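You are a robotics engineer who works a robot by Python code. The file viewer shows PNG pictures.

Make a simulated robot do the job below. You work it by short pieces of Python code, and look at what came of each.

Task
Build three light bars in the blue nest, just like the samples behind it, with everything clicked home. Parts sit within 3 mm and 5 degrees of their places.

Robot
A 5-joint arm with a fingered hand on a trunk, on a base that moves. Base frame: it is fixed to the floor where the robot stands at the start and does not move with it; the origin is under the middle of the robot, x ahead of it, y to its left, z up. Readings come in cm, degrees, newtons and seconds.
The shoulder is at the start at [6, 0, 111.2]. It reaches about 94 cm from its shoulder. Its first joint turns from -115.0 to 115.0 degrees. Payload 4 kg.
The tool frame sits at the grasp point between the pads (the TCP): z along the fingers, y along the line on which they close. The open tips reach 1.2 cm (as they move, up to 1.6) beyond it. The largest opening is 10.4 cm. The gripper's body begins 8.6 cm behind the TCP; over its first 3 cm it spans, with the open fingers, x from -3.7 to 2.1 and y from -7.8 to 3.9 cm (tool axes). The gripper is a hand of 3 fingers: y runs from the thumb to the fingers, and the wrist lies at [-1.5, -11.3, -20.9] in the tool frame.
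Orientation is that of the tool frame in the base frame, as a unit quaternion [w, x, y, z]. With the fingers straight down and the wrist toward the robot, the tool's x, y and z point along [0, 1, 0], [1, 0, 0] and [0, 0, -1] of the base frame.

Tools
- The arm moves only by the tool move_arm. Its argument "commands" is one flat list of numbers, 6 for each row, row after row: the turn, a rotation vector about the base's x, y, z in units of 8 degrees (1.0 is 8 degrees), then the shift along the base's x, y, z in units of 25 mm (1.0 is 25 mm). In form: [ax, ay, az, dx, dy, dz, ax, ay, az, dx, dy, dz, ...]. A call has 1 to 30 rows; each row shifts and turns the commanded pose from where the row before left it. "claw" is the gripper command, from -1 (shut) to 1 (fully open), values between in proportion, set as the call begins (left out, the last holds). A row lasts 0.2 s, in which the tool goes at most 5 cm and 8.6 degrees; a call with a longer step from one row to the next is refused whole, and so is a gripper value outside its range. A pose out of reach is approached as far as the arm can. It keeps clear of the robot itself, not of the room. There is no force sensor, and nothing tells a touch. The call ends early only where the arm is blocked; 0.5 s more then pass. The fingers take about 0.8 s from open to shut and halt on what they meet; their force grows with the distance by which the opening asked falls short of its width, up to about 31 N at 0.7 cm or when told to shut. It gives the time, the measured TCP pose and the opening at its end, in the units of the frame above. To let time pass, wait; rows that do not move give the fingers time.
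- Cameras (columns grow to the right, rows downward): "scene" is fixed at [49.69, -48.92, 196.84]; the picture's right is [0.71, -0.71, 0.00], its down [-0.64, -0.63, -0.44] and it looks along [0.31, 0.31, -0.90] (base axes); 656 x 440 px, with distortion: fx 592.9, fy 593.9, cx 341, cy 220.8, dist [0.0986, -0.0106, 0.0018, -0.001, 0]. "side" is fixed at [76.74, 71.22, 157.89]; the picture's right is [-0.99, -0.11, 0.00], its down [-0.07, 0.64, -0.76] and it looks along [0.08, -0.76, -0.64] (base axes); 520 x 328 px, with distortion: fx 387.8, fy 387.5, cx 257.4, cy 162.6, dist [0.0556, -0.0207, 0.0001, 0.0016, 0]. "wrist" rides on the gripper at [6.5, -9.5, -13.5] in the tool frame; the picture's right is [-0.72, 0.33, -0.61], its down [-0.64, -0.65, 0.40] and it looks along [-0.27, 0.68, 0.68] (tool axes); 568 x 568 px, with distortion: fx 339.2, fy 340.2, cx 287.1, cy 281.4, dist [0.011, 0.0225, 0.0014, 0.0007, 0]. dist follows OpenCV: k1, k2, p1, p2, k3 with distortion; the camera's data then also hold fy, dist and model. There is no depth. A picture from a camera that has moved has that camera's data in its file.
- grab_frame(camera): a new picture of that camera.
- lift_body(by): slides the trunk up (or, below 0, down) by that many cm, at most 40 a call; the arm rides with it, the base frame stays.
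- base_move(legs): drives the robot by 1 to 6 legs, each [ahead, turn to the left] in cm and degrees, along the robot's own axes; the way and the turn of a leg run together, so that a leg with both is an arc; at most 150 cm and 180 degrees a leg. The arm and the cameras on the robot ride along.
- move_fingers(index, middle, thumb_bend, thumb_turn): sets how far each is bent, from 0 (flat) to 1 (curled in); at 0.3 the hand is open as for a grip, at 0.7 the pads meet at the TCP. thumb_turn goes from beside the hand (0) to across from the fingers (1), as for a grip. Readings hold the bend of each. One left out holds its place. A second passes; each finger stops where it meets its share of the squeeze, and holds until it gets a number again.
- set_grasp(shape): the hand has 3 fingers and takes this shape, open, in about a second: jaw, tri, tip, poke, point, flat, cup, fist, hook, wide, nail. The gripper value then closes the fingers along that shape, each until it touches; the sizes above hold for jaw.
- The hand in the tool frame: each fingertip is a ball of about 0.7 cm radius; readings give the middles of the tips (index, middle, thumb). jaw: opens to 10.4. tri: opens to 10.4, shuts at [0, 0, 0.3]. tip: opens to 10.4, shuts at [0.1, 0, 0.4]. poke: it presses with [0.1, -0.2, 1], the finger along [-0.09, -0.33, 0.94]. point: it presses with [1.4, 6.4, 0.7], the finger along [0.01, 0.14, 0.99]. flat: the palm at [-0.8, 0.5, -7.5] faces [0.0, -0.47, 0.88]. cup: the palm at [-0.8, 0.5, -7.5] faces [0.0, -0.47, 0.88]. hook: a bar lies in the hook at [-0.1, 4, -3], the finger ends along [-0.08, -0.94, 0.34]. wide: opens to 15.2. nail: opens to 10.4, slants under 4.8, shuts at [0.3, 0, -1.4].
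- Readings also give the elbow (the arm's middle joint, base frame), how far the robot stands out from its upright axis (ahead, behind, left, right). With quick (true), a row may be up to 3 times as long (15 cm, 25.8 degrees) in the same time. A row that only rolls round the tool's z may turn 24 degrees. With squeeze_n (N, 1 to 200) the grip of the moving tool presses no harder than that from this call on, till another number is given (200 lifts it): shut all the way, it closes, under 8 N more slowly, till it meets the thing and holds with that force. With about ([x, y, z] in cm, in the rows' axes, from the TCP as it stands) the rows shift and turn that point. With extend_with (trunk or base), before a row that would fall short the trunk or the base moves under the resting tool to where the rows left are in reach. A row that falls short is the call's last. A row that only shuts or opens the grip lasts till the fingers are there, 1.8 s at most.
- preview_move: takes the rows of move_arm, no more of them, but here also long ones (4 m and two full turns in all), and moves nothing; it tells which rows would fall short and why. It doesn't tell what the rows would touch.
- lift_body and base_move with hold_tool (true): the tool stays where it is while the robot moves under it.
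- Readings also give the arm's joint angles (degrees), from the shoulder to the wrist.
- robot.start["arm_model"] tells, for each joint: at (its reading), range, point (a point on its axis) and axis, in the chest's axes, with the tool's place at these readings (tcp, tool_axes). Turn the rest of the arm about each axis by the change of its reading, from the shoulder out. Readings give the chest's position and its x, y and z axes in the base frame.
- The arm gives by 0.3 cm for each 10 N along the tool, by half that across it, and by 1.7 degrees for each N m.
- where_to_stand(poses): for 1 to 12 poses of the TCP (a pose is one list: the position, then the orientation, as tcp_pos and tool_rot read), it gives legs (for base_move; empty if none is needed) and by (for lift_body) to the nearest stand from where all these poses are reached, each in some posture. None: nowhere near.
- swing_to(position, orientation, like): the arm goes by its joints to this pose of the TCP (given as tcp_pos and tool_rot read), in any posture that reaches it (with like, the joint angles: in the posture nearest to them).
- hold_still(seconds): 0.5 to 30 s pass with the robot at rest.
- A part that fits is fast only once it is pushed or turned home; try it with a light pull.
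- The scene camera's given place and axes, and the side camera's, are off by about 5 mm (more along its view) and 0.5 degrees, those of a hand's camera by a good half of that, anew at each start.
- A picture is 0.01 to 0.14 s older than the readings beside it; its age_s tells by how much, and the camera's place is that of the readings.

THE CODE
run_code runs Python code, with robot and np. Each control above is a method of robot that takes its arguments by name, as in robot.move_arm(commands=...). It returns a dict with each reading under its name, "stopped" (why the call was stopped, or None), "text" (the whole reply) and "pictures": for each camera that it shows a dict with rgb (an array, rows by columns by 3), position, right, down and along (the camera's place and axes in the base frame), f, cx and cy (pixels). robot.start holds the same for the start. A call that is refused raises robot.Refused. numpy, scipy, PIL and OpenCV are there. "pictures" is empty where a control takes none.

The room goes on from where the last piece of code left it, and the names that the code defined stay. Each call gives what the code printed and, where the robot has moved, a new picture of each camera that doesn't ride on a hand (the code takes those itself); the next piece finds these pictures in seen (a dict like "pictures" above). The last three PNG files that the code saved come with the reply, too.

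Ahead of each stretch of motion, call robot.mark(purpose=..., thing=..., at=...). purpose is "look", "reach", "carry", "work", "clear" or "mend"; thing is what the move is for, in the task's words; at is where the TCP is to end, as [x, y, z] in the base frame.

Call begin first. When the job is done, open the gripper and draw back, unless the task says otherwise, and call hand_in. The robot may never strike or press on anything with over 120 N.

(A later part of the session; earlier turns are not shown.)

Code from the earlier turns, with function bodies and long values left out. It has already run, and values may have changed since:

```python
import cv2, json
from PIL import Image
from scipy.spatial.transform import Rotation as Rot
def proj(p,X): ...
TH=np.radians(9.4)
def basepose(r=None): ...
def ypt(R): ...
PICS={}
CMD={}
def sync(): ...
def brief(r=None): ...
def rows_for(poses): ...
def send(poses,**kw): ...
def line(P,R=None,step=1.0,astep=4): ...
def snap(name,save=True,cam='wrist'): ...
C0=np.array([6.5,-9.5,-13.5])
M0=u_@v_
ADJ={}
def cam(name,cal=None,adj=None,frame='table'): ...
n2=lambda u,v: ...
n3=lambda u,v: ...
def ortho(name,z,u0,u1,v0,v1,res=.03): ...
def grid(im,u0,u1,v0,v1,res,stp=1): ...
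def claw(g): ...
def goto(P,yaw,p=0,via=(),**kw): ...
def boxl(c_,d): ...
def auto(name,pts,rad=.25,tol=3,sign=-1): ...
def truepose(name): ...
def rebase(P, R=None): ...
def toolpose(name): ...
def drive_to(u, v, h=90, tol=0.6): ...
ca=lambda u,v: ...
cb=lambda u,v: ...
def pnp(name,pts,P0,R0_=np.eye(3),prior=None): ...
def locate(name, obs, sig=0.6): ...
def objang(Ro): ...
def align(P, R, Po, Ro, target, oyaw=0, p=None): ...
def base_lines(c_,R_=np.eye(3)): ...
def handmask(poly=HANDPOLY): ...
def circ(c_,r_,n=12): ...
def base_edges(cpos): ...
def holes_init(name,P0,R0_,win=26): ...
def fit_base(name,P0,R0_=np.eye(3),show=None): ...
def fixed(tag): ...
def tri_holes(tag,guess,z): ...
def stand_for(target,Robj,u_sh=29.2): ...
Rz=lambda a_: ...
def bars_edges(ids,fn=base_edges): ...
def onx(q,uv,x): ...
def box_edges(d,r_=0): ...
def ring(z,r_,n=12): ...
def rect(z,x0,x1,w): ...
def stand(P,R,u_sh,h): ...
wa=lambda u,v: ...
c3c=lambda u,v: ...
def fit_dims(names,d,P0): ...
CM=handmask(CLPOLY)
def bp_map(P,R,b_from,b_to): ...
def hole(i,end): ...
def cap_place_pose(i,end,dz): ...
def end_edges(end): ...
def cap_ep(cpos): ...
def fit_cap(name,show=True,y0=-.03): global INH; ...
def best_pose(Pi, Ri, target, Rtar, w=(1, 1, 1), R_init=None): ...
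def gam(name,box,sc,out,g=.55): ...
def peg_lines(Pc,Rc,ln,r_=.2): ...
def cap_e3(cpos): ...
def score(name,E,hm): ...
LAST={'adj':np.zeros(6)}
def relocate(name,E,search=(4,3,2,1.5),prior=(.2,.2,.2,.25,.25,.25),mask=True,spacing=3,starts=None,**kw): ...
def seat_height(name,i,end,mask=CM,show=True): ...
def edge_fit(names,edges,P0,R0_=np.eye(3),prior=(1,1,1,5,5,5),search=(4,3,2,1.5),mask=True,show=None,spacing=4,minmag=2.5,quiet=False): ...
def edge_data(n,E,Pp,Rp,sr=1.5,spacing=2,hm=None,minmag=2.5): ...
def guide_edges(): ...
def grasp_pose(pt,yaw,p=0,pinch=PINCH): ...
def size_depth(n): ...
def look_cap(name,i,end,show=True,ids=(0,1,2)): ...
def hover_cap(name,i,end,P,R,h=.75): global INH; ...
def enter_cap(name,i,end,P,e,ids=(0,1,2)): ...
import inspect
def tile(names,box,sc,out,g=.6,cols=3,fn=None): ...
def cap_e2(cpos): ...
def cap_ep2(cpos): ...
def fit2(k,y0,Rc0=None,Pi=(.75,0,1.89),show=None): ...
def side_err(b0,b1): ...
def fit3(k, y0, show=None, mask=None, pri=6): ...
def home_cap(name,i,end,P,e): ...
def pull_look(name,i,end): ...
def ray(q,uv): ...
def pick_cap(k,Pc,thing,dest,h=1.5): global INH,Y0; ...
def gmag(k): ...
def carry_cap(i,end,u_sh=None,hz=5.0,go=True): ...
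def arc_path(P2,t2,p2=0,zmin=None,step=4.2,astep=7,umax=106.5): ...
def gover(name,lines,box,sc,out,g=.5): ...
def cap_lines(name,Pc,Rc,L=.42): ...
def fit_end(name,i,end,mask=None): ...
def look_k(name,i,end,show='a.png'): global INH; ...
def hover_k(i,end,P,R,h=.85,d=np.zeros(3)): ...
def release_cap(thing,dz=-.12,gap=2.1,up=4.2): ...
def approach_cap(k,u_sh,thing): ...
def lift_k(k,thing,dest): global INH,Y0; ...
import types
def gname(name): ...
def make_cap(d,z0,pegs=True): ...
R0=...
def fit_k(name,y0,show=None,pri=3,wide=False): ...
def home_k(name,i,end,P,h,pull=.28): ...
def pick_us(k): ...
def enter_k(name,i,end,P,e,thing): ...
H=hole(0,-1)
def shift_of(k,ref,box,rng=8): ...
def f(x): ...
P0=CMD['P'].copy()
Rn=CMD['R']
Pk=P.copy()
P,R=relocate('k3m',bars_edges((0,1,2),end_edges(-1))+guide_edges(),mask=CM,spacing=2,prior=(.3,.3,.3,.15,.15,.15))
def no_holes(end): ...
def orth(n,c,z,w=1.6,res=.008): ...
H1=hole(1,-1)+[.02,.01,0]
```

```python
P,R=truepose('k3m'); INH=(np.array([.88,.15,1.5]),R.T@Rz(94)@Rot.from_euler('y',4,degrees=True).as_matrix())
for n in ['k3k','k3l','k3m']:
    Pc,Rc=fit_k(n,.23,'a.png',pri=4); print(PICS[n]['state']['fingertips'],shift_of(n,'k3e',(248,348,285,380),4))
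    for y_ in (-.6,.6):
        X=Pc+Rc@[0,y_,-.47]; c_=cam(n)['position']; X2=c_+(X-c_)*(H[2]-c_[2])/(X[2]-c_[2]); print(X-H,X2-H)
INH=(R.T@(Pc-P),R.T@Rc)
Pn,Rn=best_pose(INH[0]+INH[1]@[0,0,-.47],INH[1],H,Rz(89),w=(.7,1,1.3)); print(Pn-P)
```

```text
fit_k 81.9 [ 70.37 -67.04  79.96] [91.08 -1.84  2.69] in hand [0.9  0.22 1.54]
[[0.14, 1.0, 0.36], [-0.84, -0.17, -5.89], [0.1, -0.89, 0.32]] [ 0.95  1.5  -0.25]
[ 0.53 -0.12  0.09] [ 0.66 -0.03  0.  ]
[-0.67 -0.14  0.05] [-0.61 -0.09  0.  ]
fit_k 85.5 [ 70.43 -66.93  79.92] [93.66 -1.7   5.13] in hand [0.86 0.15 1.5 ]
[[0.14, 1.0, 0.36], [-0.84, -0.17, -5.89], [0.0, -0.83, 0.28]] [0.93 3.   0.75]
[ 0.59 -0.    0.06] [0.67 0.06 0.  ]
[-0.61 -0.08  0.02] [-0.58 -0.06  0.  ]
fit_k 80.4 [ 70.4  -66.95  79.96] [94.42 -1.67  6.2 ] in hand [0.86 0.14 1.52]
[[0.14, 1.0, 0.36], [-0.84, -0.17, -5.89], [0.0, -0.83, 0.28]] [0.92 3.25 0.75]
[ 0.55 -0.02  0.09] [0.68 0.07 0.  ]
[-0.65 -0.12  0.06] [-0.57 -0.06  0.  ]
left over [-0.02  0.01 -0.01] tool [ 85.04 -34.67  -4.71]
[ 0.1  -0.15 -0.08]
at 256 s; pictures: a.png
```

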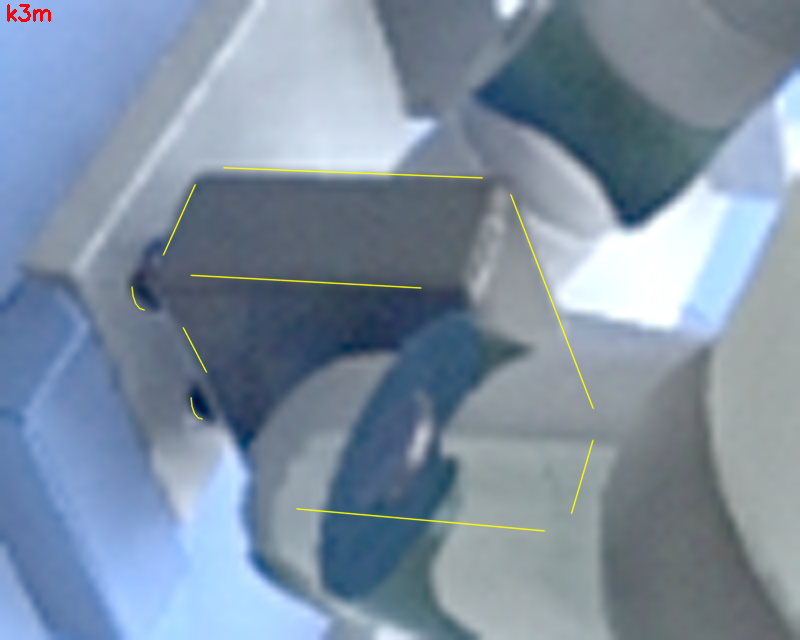

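```python
rebase(P,R); tip=Pc+Rc@[0,0,-.47]; Rt=Rz(90)@Rot.from_euler('y',1.2,degrees=True).as_matrix()
Pn,Rn=best_pose(INH[0]+INH[1]@[0,0,-.47],INH[1],tip+[-.03,.01,.2],Rt,w=(.7,1,1.3))
ps=line(Pn,Rn,astep=4); ps[0]=(ps[0][0]+[0,0,.1],ps[0][1]); r=send(ps)
Y0=.26
P,R,Pc,Rc,e=look_k('k3n',0,-1); print(r['fingertips'],shift_of('k3n','k3e',(248,348,285,380),4))
for y_ in (-.6,.6): print(Pc+Rc@[0,y_,-.47]-H)
tile(['k3e','k3n'],(226,322,262,366),18,'b.png',g=.7,cols=2)
```

```text
left over [  9.19  38.71 -11.56] tool [ 97.15 -23.84  40.86]
!! clock: 257.1
tcp_pos: [79.94, -54.73, 81.7]
tool_rot: [0.311, -0.108, 0.944, 0.012]
finger_gap: 0.4
shape: tip
bend: [0.67, 1.0, 0.69, 1.0]
fingertips: [[0.14, 1.0, 0.36], [-0.84, -0.17, -5.89], [0.0, -0.83, 0.28]]
joint angles: [45.9, 41.7, 0.0, 127.5, 0.0, -37.2, -52.7]
elbow: [66.34, -76.56, 133.96]
out of reach, approached as far as the arm can: row 1 (row 1: the arm can't take that pose from this posture; short by 0.3 cm and 4.0 degrees)
joints allow a turn about the tool's z of: [0.0, 0.0]
trunk travel left (down, up): [-62.5, 36.5]
robot x, y, heading: [56.77, -105.41, 108.8]
stands out: [45.2, 28.6, 32.6, 39.4]
chest position: [56.84, -104.86, 111.26]
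chest axes: [[-0.3195, 0.9476, 0.0], [-0.9476, -0.3195, 0.0], [0.0, 0.0, 1.0]]
t=257.1 P=[-56.43 -79.94  80.54] ypt=[ 13.2 -36.4   1.7] err=[0. 0. 0.] gap=0.4 base=[-107.17  -56.84   99.23] zc=111.26 stop=None
reloc [0. 0. 0. 0. 0. 0.] score [0.5 0.5 0.5 0.5 0.5 0.5 0.4 0.5]
fit_k 85.6 [-56.25 -80.18  78.83] [13.88 -2.85  5.69] in hand [0.84 0.13 1.56]
bar off [0. 0. 0.] peg err [-126.74  -13.27   -0.59] lag [ 0.04 -0.01  0.04] thumb [ 0.7  2.5 -3.5]
[[0.14, 1.0, 0.36], [-0.84, -0.17, -5.89], [0.0, -0.83, 0.28]] [0.93 3.   0.75]
[-126.61  -13.86   -1.03]
[-126.89  -12.7    -1.09]
at 257 s; pictures: scene, side, a.png, b.png
```

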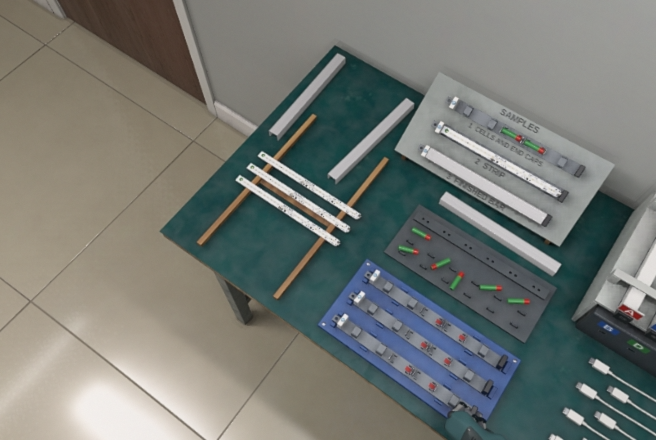

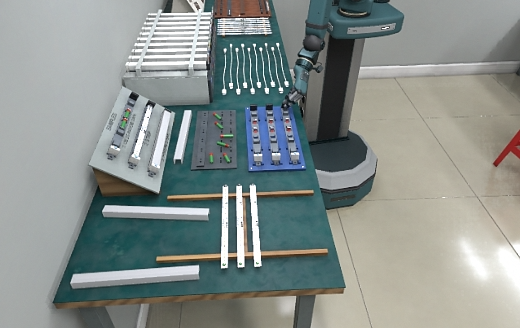

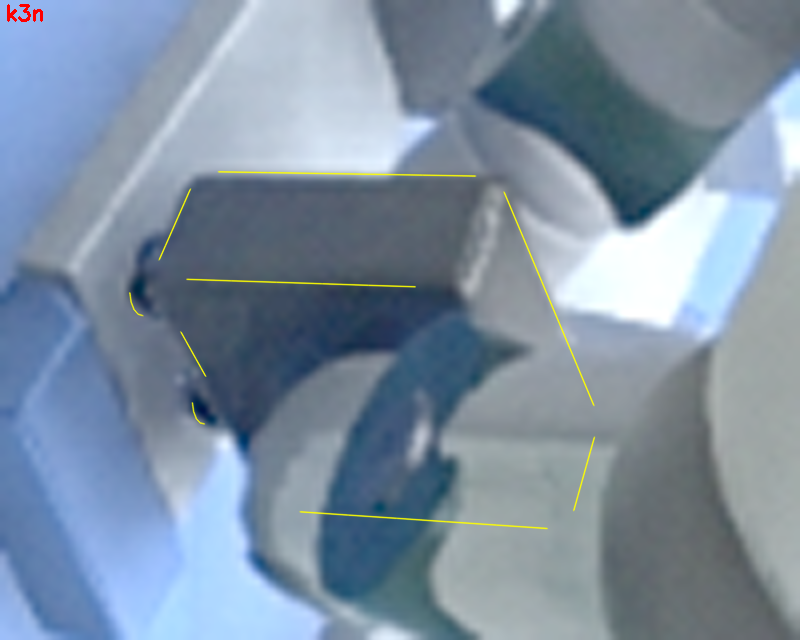

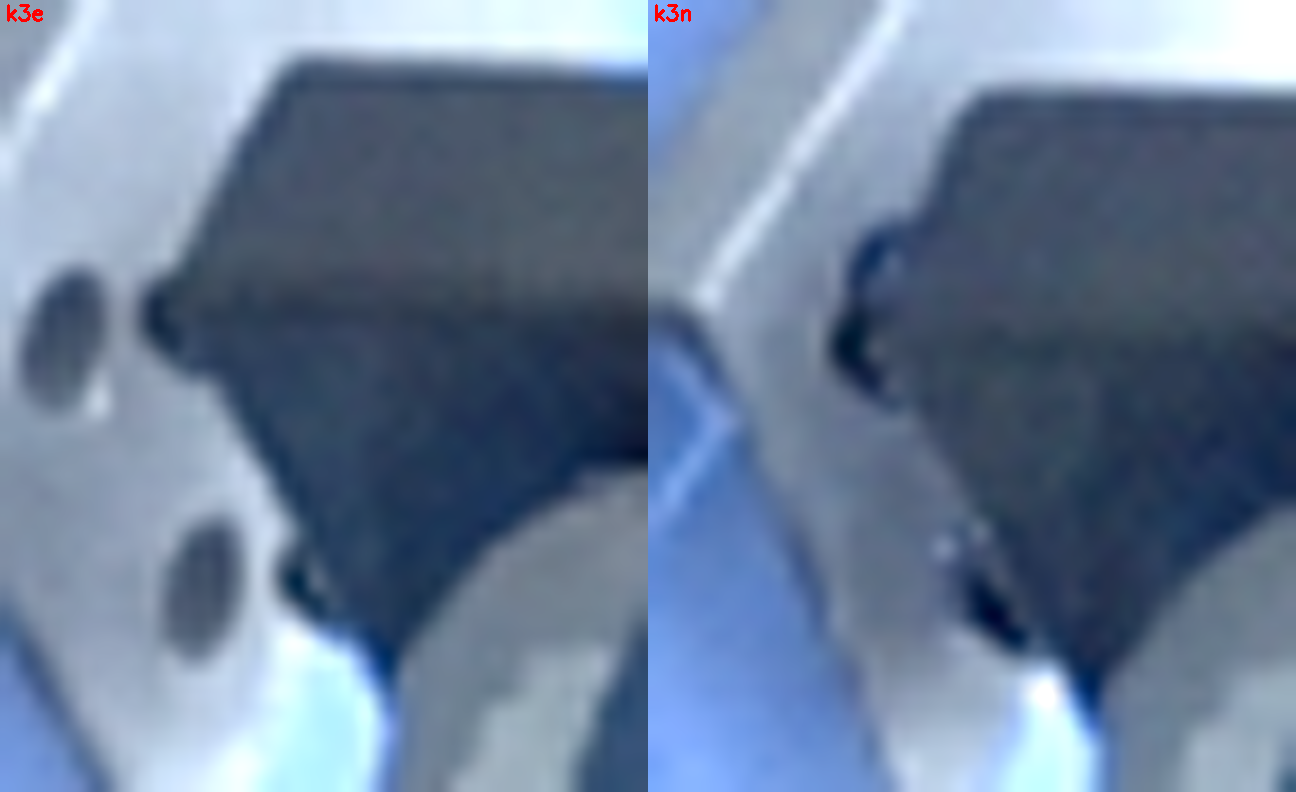

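```python
import dis, builtins
def gl(code):
    s={i.argval for i in dis.get_instructions(code) if i.opname=='LOAD_GLOBAL'}
    for c in code.co_consts:
        if hasattr(c,'co_code'): s|=gl(c)
    return s
used={}
for n_,v_ in list(globals().items()):
    if isinstance(v_,types.FunctionType) and v_.__globals__ is globals():
        for g_ in gl(v_.__code__):
            if g_ in globals() and not callable(globals()[g_]) and not isinstance(globals()[g_],types.ModuleType): used.setdefault(g_,[]).append(n_)
for k_,v_ in used.items(): print(k_,v_[:8])
```

```text
Rt ['T', 'B', 'tool', 'toolpose', 'cam']
AM ['fk']
R0 ['fk']
ST ['st', 'take']
TH ['basepose']
RD ['ori', 'ypt']
W_T ['viol', 'ik', 'stand_v']
A_T ['viol', 'stand_v']
CMD ['sync', 'brief', 'rows_for', 'send', 'path', 'line', 'rebase', 'arc_path']
LOG ['take']
robot ['send', 'drive', 'mark', 'snap', 'approach_cap', 'carry_cap']
PICS ['snap', 'blob', 'toolpose', 'cam', 'bundle', 'edge_fit', 'gam', 'tile']
OBS ['ob', 'bundle']
C0 ['toolpose', 'cam']
M0 ['toolpose', 'cam']
CAL ['cam', 'bundle']
ADJ ['cam', 'bundle', 'truepose', 'locate', 'relocate', 'gname']
_tp ['cam']
LEVEL ['bundle']
PT ['bundle', 'auto', 'locate']
TOBS ['bundle']
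INH ['stand_for', 'fit_cap', 'cap_place_pose', 'pick_cap', 'carry_cap', 'size_depth', 'hover_cap', 'fit3']
LAST ['relocate']
BARS ['bars_edges', 'hole', 'home_cap', 'pull_look', 'fit_end']
bp ['ring', 'rect']
_IM ['edge_data']
TIPPOLY ['fit_dims']
CAPD ['cap_e2', 'cap_e3']
CM ['fit_cap', 'look_cap', 'size_depth', 'fit2', 'fit3', 'home_cap', 'pull_look', 'fit_end']
HP ['fit_cap', 'cap_ep', 'size_depth', 'f', 'cap_ep2', 'fit2', 'fit3', 'make_cap']
Y0 ['look_cap', 'pick_cap', 'hover_cap', 'home_cap', 'pull_look', 'look_k', 'lift_k']
TC ['approach_cap', 'pick_us']
CAPS ['approach_cap', 'pick_us']
PINCH ['pick_cap']
TM ['pick_cap']
R ['f']
Rce ['f']
pts ['f']
P ['f']
qi ['f']
U ['f']
PEG ['make_cap', 'kcap', 'nop', 'mid_', 'mod']
at 257 s; pictures: none, as the robot has not moved
```

```python
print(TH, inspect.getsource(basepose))
Rt=Rz(TH if abs(TH)>1 else np.degrees(TH)); print(Rt)
sync(); print(brief())
GUARD={k_:globals()[k_] for k_ in ['Rt','AM','R0','TH','RD','W_T','A_T','C0','M0','CAL','HP','CAPD','TM','CM','BARS','PICS','ADJ','CMD','LAST','PINCH']}
print(R0, np.shape(C0), np.shape(M0))
_send=send
def send(poses,**kw):
    for k_,v_ in GUARD.items(): assert globals()[k_] is v_, k_
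    return _send(poses,**kw)
print(truepose('k3m')[0])
LAST['adj']=ADJ['k3m'].copy()
P,R=relocate('k3n',bars_edges((0,),no_holes(-1))+guide_edges(),mask=CM,spacing=1.5,prior=(.2,.2,.2,.03,.03,.03),starts=[ADJ['k3m']]); print(P,ypt(R))
INH=(np.array([.84,.13,1.56]),R.T@Rz(95)@Rot.from_euler('y',6,degrees=True).as_matrix())
Pc,Rc=fit_k('k3n',.26,None,pri=4)
for y_ in (-.6,.6): print(Pc+Rc@[0,y_,-.47]-H)
```

```text
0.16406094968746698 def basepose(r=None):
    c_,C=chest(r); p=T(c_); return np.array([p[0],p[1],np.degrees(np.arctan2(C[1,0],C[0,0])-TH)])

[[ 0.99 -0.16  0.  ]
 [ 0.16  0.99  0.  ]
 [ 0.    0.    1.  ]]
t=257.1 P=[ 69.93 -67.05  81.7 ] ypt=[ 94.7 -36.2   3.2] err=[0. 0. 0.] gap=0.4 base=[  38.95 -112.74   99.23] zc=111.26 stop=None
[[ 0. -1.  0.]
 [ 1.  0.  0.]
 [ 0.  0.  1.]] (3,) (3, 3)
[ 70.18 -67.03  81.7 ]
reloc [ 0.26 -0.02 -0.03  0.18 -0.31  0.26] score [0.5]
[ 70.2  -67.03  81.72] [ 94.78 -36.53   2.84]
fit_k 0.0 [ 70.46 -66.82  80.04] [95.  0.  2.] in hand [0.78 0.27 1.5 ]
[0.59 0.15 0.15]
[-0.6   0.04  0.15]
at 257 s; pictures: none, as the robot has not moved
```

```python
p=snap('k3o',False)
P,R=relocate('k3o',bars_edges((0,),no_holes(-1))+guide_edges(),mask=CM,spacing=1.5,prior=(.2,.2,.2,.03,.03,.03),starts=[ADJ['k3m']]); print(P,ypt(R))
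INH=(np.array([.84,.13,1.56]),R.T@Rz(95)@Rot.from_euler('y',6,degrees=True).as_matrix())
Pc,Rc=fit_k('k3o',.26,None,pri=4); INH=(R.T@(Pc-P),R.T@Rc)
for y_ in (-.6,.6): print(Pc+Rc@[0,y_,-.47]-H)
Rgoal=Rz(90)@Rot.from_euler('y',1.2,degrees=True).as_matrix()
Pn,Rn=best_pose(INH[0]+INH[1]@[0,0,-.47],INH[1],H+[0,0,.25],Rgoal,w=(.7,1,1.3)); print(Pn-P)
```

```text
reloc [ 0.25 -0.05  0.    0.18 -0.31  0.26] score [15.8]
[ 70.19 -67.06  81.74] [ 94.78 -36.53   2.84]
fit_k 84.2 [ 70.48 -66.96  79.96] [94.04 -2.99  6.46] in hand [0.82 0.16 1.61]
[ 0.64 -0.03  0.1 ]
[-0.55 -0.12  0.04]
left over [-1.4   0.55 -0.57] tool [ 87.02 -34.87  -2.94]
[ 0.01 -0.08  0.17]
at 257 s; pictures: none, as the robot has not moved
```

```python
rebase(P,R); ps=line(Pn,Rn,astep=4); ps[0]=(ps[0][0]+[0,0,.1],ps[0][1])
pv=robot.preview_move(commands=rows_for(ps))['text']; assert pv.startswith('every'),pv
r=send(ps)
Y0=.26
P,R,Pc,Rc,e=look_k('k3p',0,-1); print(r['fingertips'],shift_of('k3p','k3e',(248,348,285,380),4))
for y_ in (-.6,.6): print(Pc+Rc@[0,y_,-.47]-H)
tile(['k3e','k3p'],(226,322,262,366),18,'b.png',g=.7,cols=2)
```

```text
t=258.0 P=[ 69.99 -67.18  82.03] ypt=[ 87.  -34.9  -3. ] err=[-0.21 -0.04  0.11] gap=0.4 base=[  38.95 -112.74   99.23] zc=111.26 stop=None
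reloc [ 0.3  -0.   -0.02  0.21 -0.28  0.27] score [16.  15.6 16.  16. ]
fit_k 84.9 [ 70.6  -66.95  80.23] [90.51 -1.91  1.21] in hand [0.83 0.16 1.6 ]
bar off [-0.  0. -0.] peg err [ 0.16 -0.03  0.81] lag [ 0.15 -0.05  0.08] thumb [ 0.71  2.25 -3.25]
[[0.14, 1.0, 0.36], [-0.84, -0.17, -5.89], [0.0, -0.83, 0.28]] [0.94 3.   0.75]
[ 0.76 -0.03  0.36]
[-0.44 -0.04  0.32]
at 258 s; pictures: scene, side, a.png, b.png
```

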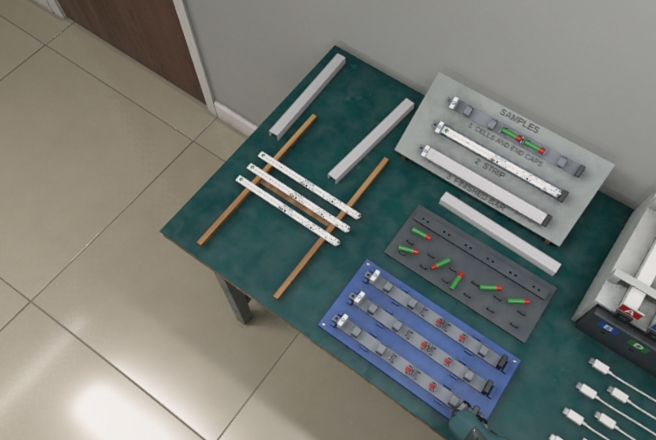

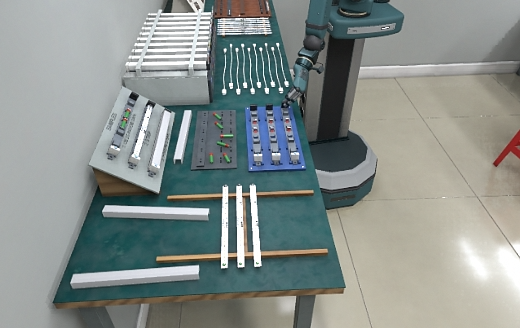

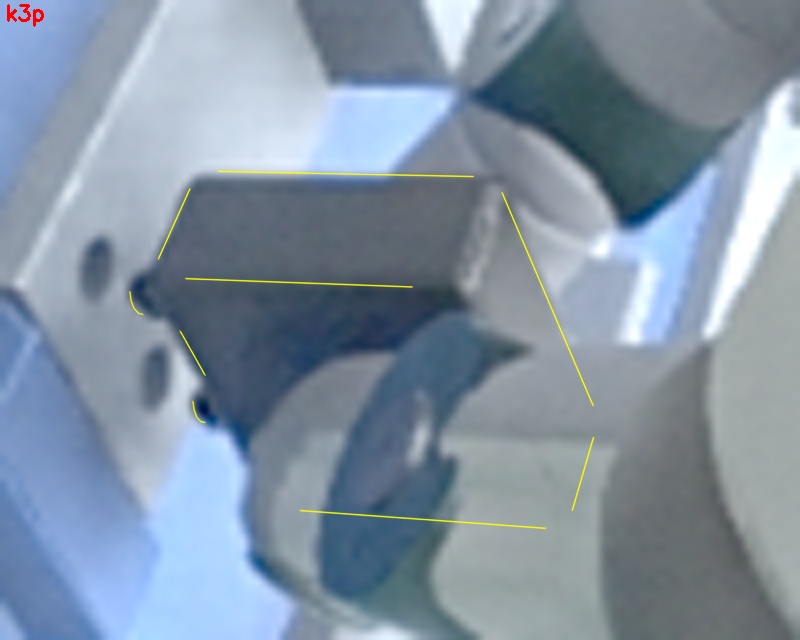

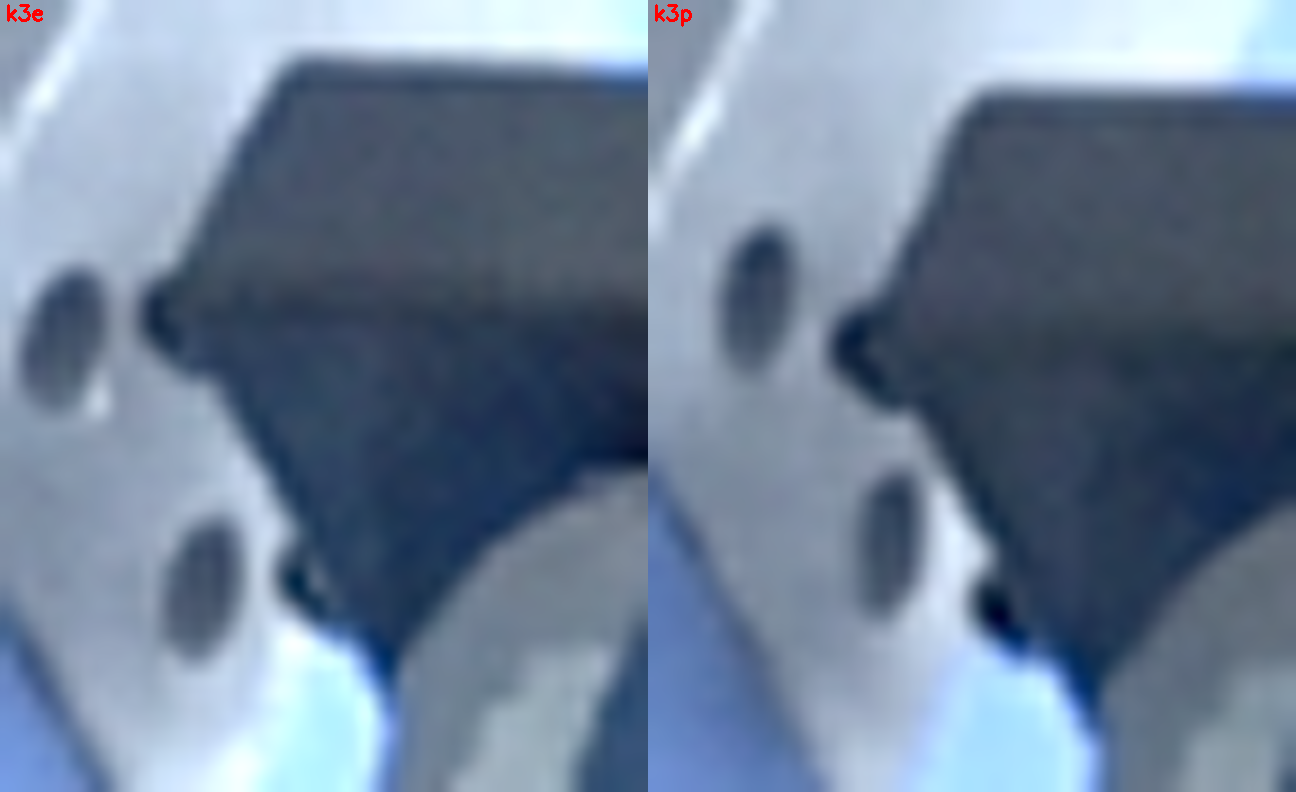

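```python
rebase(P); Rn=CMD['R']
r=send([(P+[-.17,.02,-.08],Rn),(P+[-.17,.02,-.17],Rn)])
P,R,Pc,Rc,e=look_k('k3q',0,-1,None); print(r['fingertips'],shift_of('k3q','k3e',(248,348,285,380),4))
for y_ in (-.6,.6): print(Pc+Rc@[0,y_,-.47]-H)
tile(['k3p','k3q'],(226,322,262,366),18,'b.png',g=.7,cols=2)
```

```text
t=258.7 P=[ 69.87 -67.3   81.72] ypt=[ 87.2 -34.8  -2.9] err=[-0.32 -0.13 -0.11] gap=0.4 base=[  38.95 -112.74   99.23] zc=111.26 stop=None
reloc [ 0.29 -0.03  0.01  0.18 -0.23  0.27] score [13.9 13.7 13.9 13.9]
fit_k 83.0 [ 70.44 -67.02  79.97] [90.51 -1.69  1.01] in hand [0.83 0.17 1.61]
bar off [-0.01  0.   -0.  ] peg err [ 0.   -0.1   0.56] lag [ 0.01 -0.1  -0.08] thumb [ 0.73  2.25 -3.25]
[[0.14, 1.0, 0.36], [-0.84, -0.17, -5.89], [0.0, -0.83, 0.28]] [0.94 3.   0.75]
[ 0.6 -0.1  0.1]
[-0.6  -0.11  0.07]
at 259 s; pictures: scene, side, b.png
```

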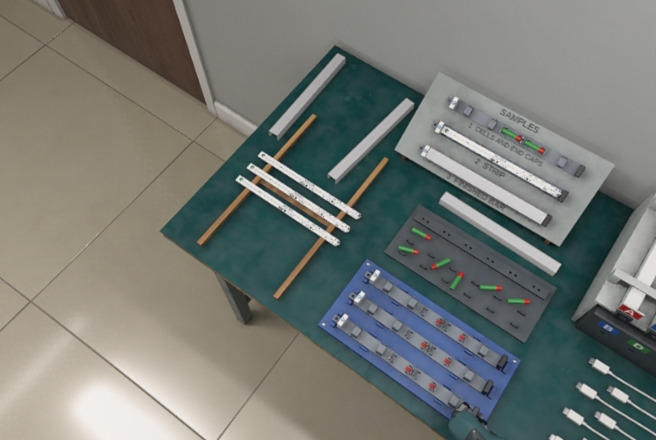

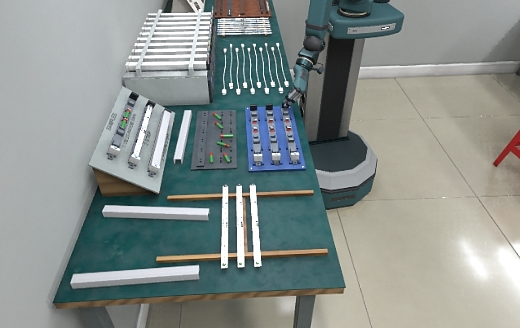

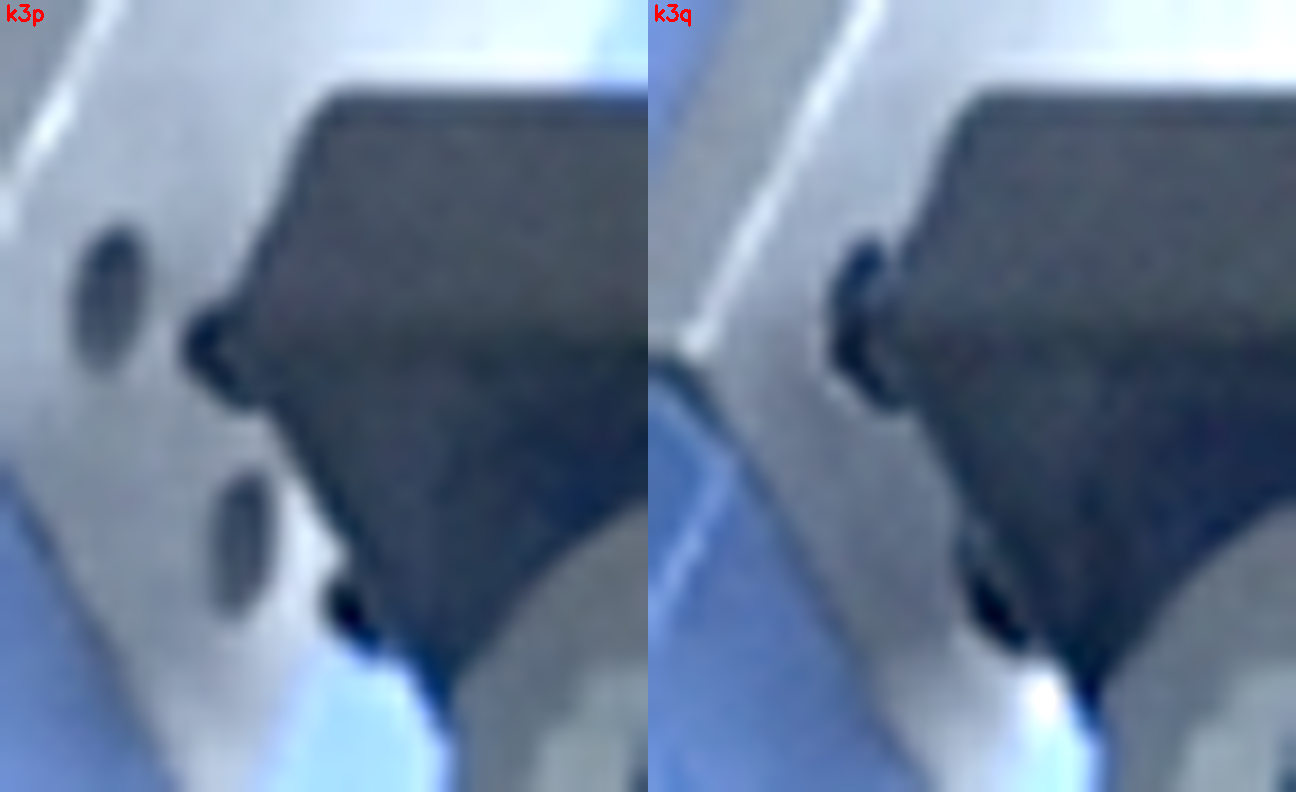

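```python
rebase(P); Rn=CMD['R']; Pk=P.copy()
r=send([(P+[-.01,.1,.02],Rn),(P+[-.01,.1,.02],Rn)])
P,R,Pc,Rc,e=look_k('k3r',0,-1,None)
for y_ in (-.6,.6): print(Pc+Rc@[0,y_,-.47]-H)
if abs(e[0]+.015)<.04 and abs(e[1]+.015)<.04:
    rebase(P); Pk=P.copy(); r=send([(P+[0,0,-z_],Rn) for z_ in (.1,.25,.42)])
    p=snap('k3s',False); P,R=relocate('k3s',bars_edges((0,),no_holes(-1))+guide_edges(),mask=CM,spacing=1.5,prior=(.2,.2,.2,.03,.03,.03),starts=[ADJ['k3r']]); print(P-Pk,P-CMD['P'])
    tile(['k3r','k3s'],(226,322,262,366),18,'b.png',g=.7,cols=2)
else: tile(['k3q','k3r'],(226,322,262,366),18,'b.png',g=.7,cols=2)
```

```text
t=259.4 P=[ 69.94 -67.11  81.83] ypt=[ 87.2 -34.7  -3. ] err=[-0.24  0.06  0.05] gap=0.4 base=[  38.95 -112.74   99.23] zc=111.26 stop=None
reloc [ 0.26 -0.06 -0.02  0.19 -0.23  0.27] score [14.4 14.2 14.4 14.4]
fit_k 81.0 [ 70.49 -66.88  80.04] [89.29 -1.69  0.31] in hand [0.83 0.18 1.65]
bar off [-0.01  0.01  0.  ] peg err [0.05 0.05 0.62] lag [0.04 0.03 0.08] thumb [ 0.71  1.   -3.25]
[0.64 0.04 0.17]
[-0.56  0.06  0.14]
at 259 s; pictures: scene, side, b.png
```

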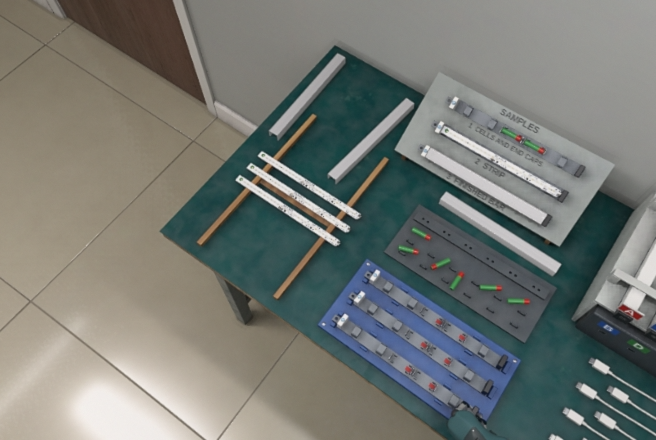

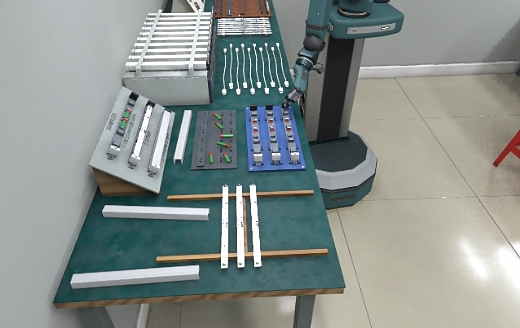

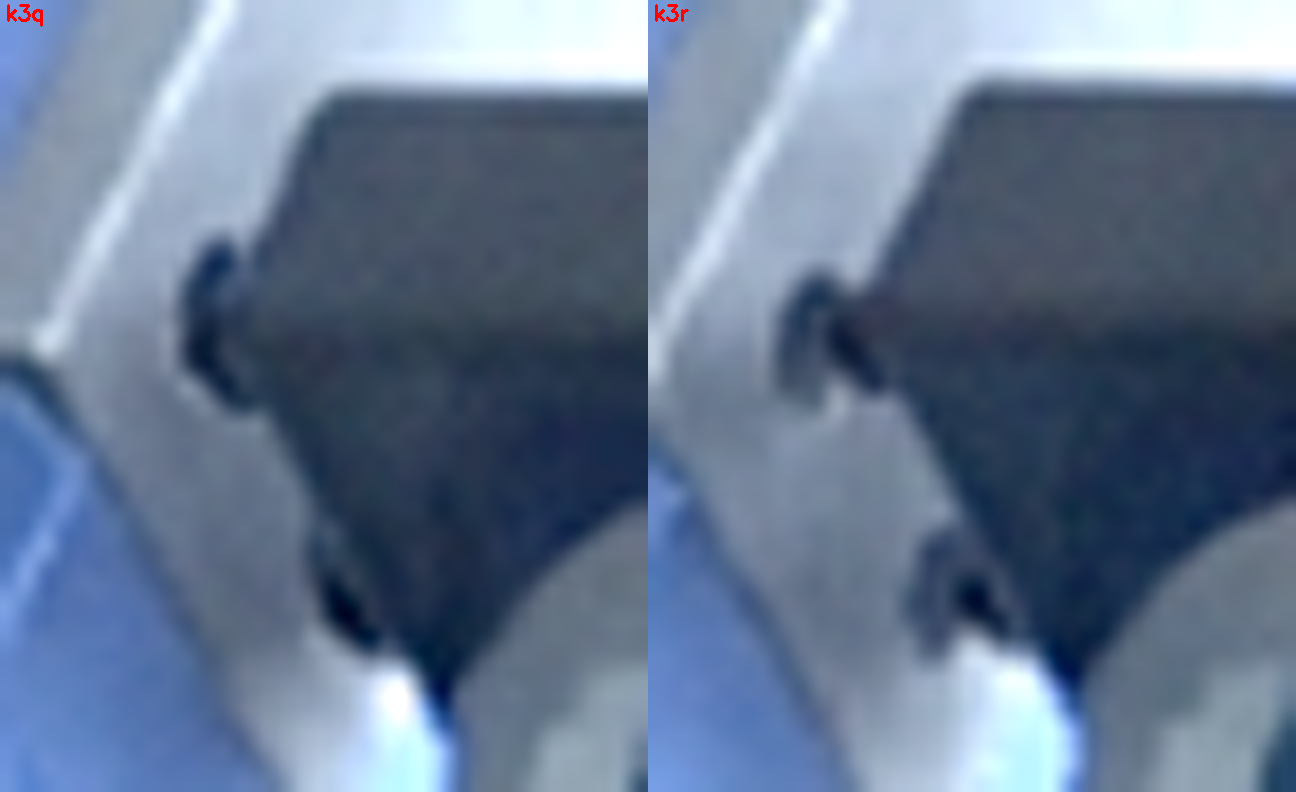

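```python
rebase(P); Pk=P.copy(); r=send([(P+[-.02,0,-z_],Rn) for z_ in (.08,.18,.32,.48)])
p=snap('k3s',False); P,R=relocate('k3s',bars_edges((0,),no_holes(-1))+guide_edges(),mask=CM,spacing=1.5,prior=(.2,.2,.2,.03,.03,.03),starts=[ADJ['k3r']]); print(P-Pk,P-CMD['P'])
tile(['k3r','k3s'],(200,300,300,400),6,'b.png',cols=2)
```

```text
t=260.4 P=[ 69.95 -67.15  81.71] ypt=[ 87.1 -34.8  -3. ] err=[-0.25 -0.01  0.33] gap=0.41 base=[  38.91 -112.77   99.23] zc=111.28 stop=None
reloc [ 0.2  -0.06  0.04  0.18 -0.23  0.28] score [17.1]
[-0.07 -0.01 -0.17] [-0.05 -0.01  0.31]
at 260 s; pictures: scene, side, b.png
```

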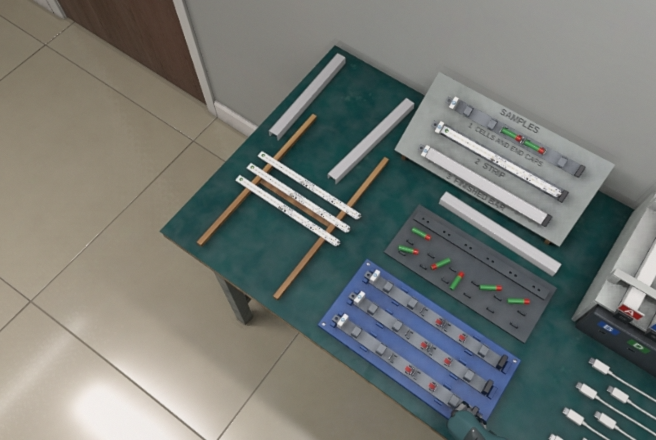

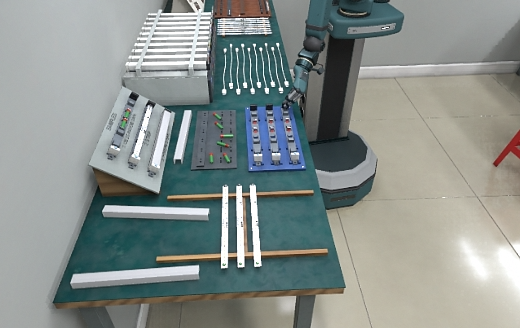

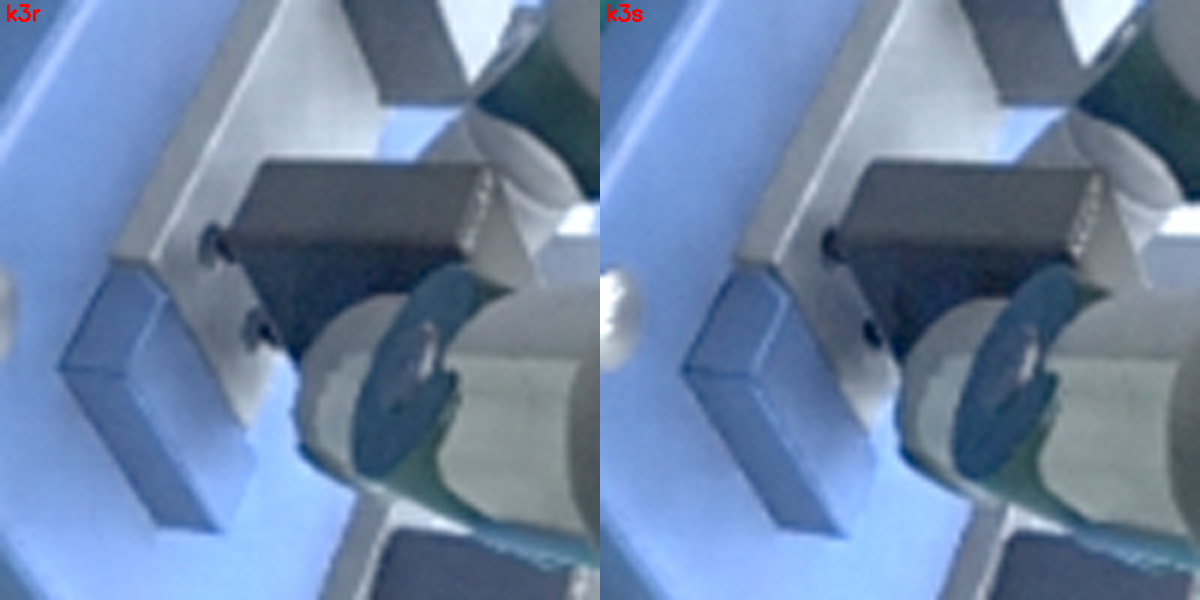

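```python
Pc,Rc=fit_k('k3s',.26,'c.png',pri=4); print(r['fingertips'],shift_of('k3s','k3e',(248,348,285,380),4))
for y_ in (-.6,.6): print(Pc+Rc@[0,y_,-.47]-H)
Image.fromarray(np.concatenate([orth(n,H,H[2]) for n in ['k3p','k3q','k3r','k3s']],1)).resize((1560,600)).save('a.png')
tile(['k3p','k3r','k3s'],(228,330,258,364),16,'b.png',g=.7,cols=3)
```

```text
fit_k 86.9 [ 70.5  -66.83  79.85] [88.55 -1.63 -1.52] in hand [0.78 0.23 1.7 ]
[[0.14, 1.0, 0.36], [-0.84, -0.17, -5.89], [-0.02, -1.02, 0.32]] [0.94 2.   1.  ]
[ 0.65  0.1  -0.02]
[-0.55  0.13 -0.06]
at 260 s; pictures: c.png, a.png, b.png
```

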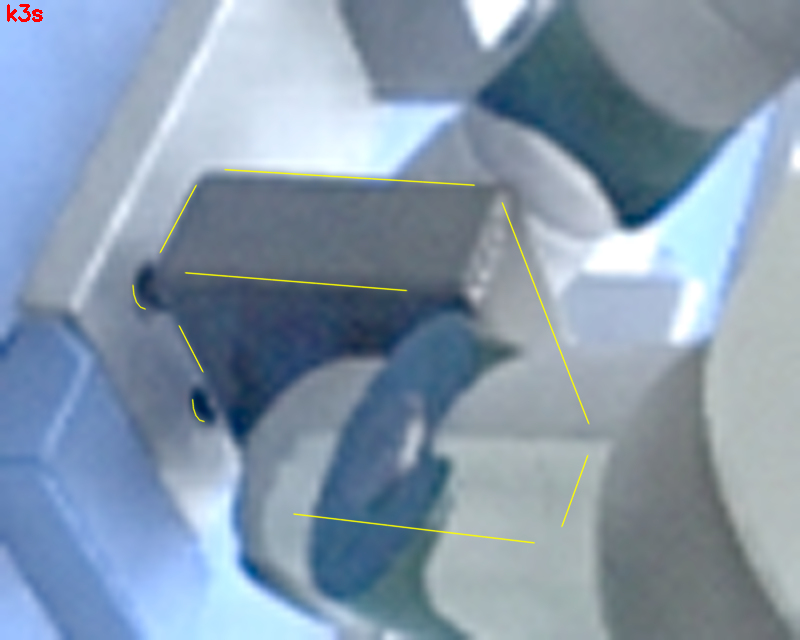

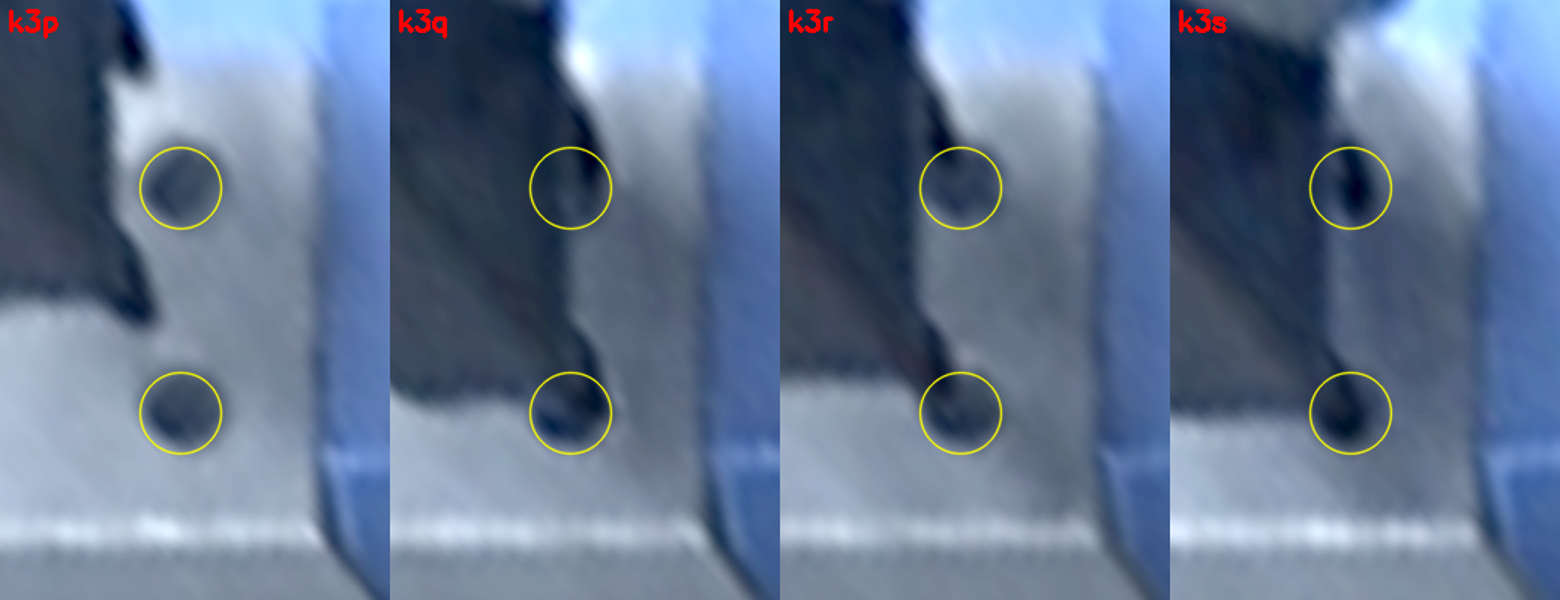

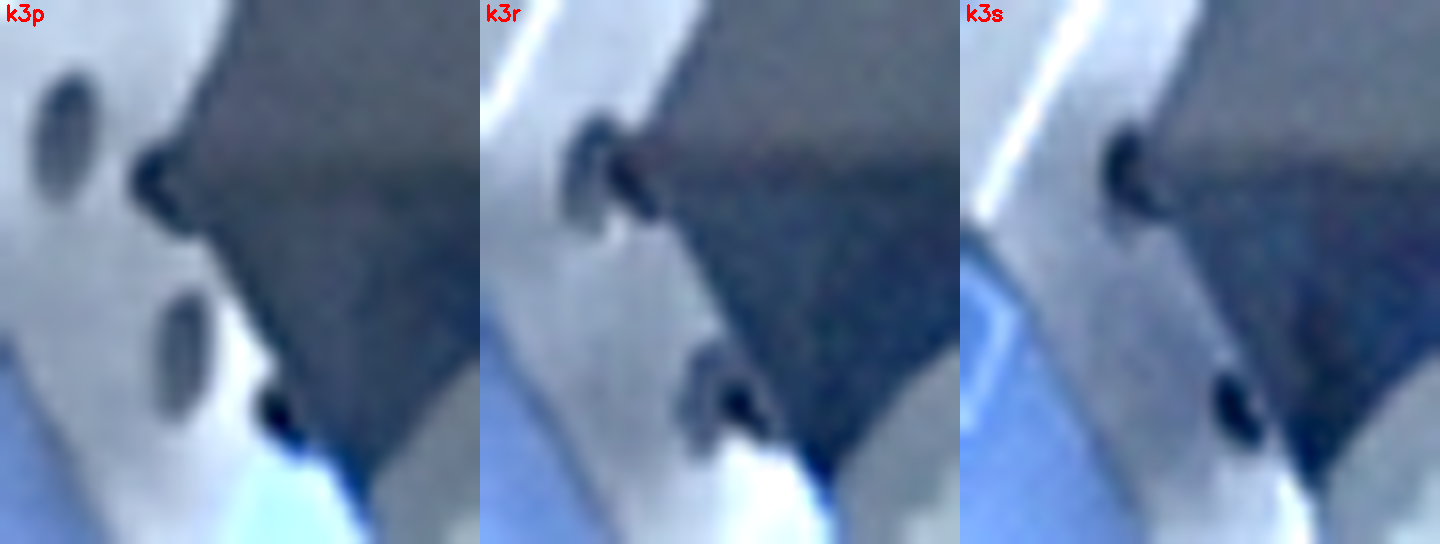

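```python
P0=CMD['P'].copy(); Rn=CMD['R']; Pk=P.copy()
r=send([(P0+[0,-.02,.22],Rn),(P0+[-.02,-.05,.33],Rn)])
def k3look(n,ref,y0):
    p=snap(n,False); P,R=relocate(n,bars_edges((0,),no_holes(-1))+guide_edges(),mask=CM,spacing=1.5,prior=(.2,.2,.2,.03,.03,.03),starts=[ADJ[ref]]); print('moved',P-truepose(ref)[0],'lag',P-CMD['P'],shift_of(n,'k3e',(248,348,285,380),4))
    Pc,Rc=fit_k(n,y0,None,pri=4)
    for y_ in (-.6,.6):
        X=Pc+Rc@[0,y_,-.47]; c_=cam(n)['position']; X2=c_+(X-c_)*(H[2]-c_[2])/(X[2]-c_[2]); print(X-H,X2-H)
    Image.fromarray(np.concatenate([orth(m,H,H[2]) for m in [ref,n]],1)).resize((780,600)).save('a.png'); tile([ref,n],(200,300,300,400),6,'b.png',cols=2); return P
P=k3look('k3t','k3s',.22)
```

```text
t=261.1 P=[ 69.82 -67.11  81.68] ypt=[ 87.2 -34.7  -2.8] err=[-0.37  0.07 -0.03] gap=0.41 base=[  38.95 -112.74   99.23] zc=111.25 stop=None
reloc [ 0.16 -0.09  0.14  0.18 -0.23  0.28] score [18.1]
moved [-0.06 -0.05  0.17] lag [-0.08 -0.    0.15] [0.94 1.25 0.75]
fit_k 83.6 [ 70.3  -66.96  80.03] [89.58 -0.22  0.29] in hand [0.89 0.15 1.61]
[ 0.44 -0.04  0.15] [0.66 0.11 0.  ]
[-0.76 -0.03  0.14] [-0.56  0.12  0.  ]
at 261 s; pictures: scene, side, a.png, b.png
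```

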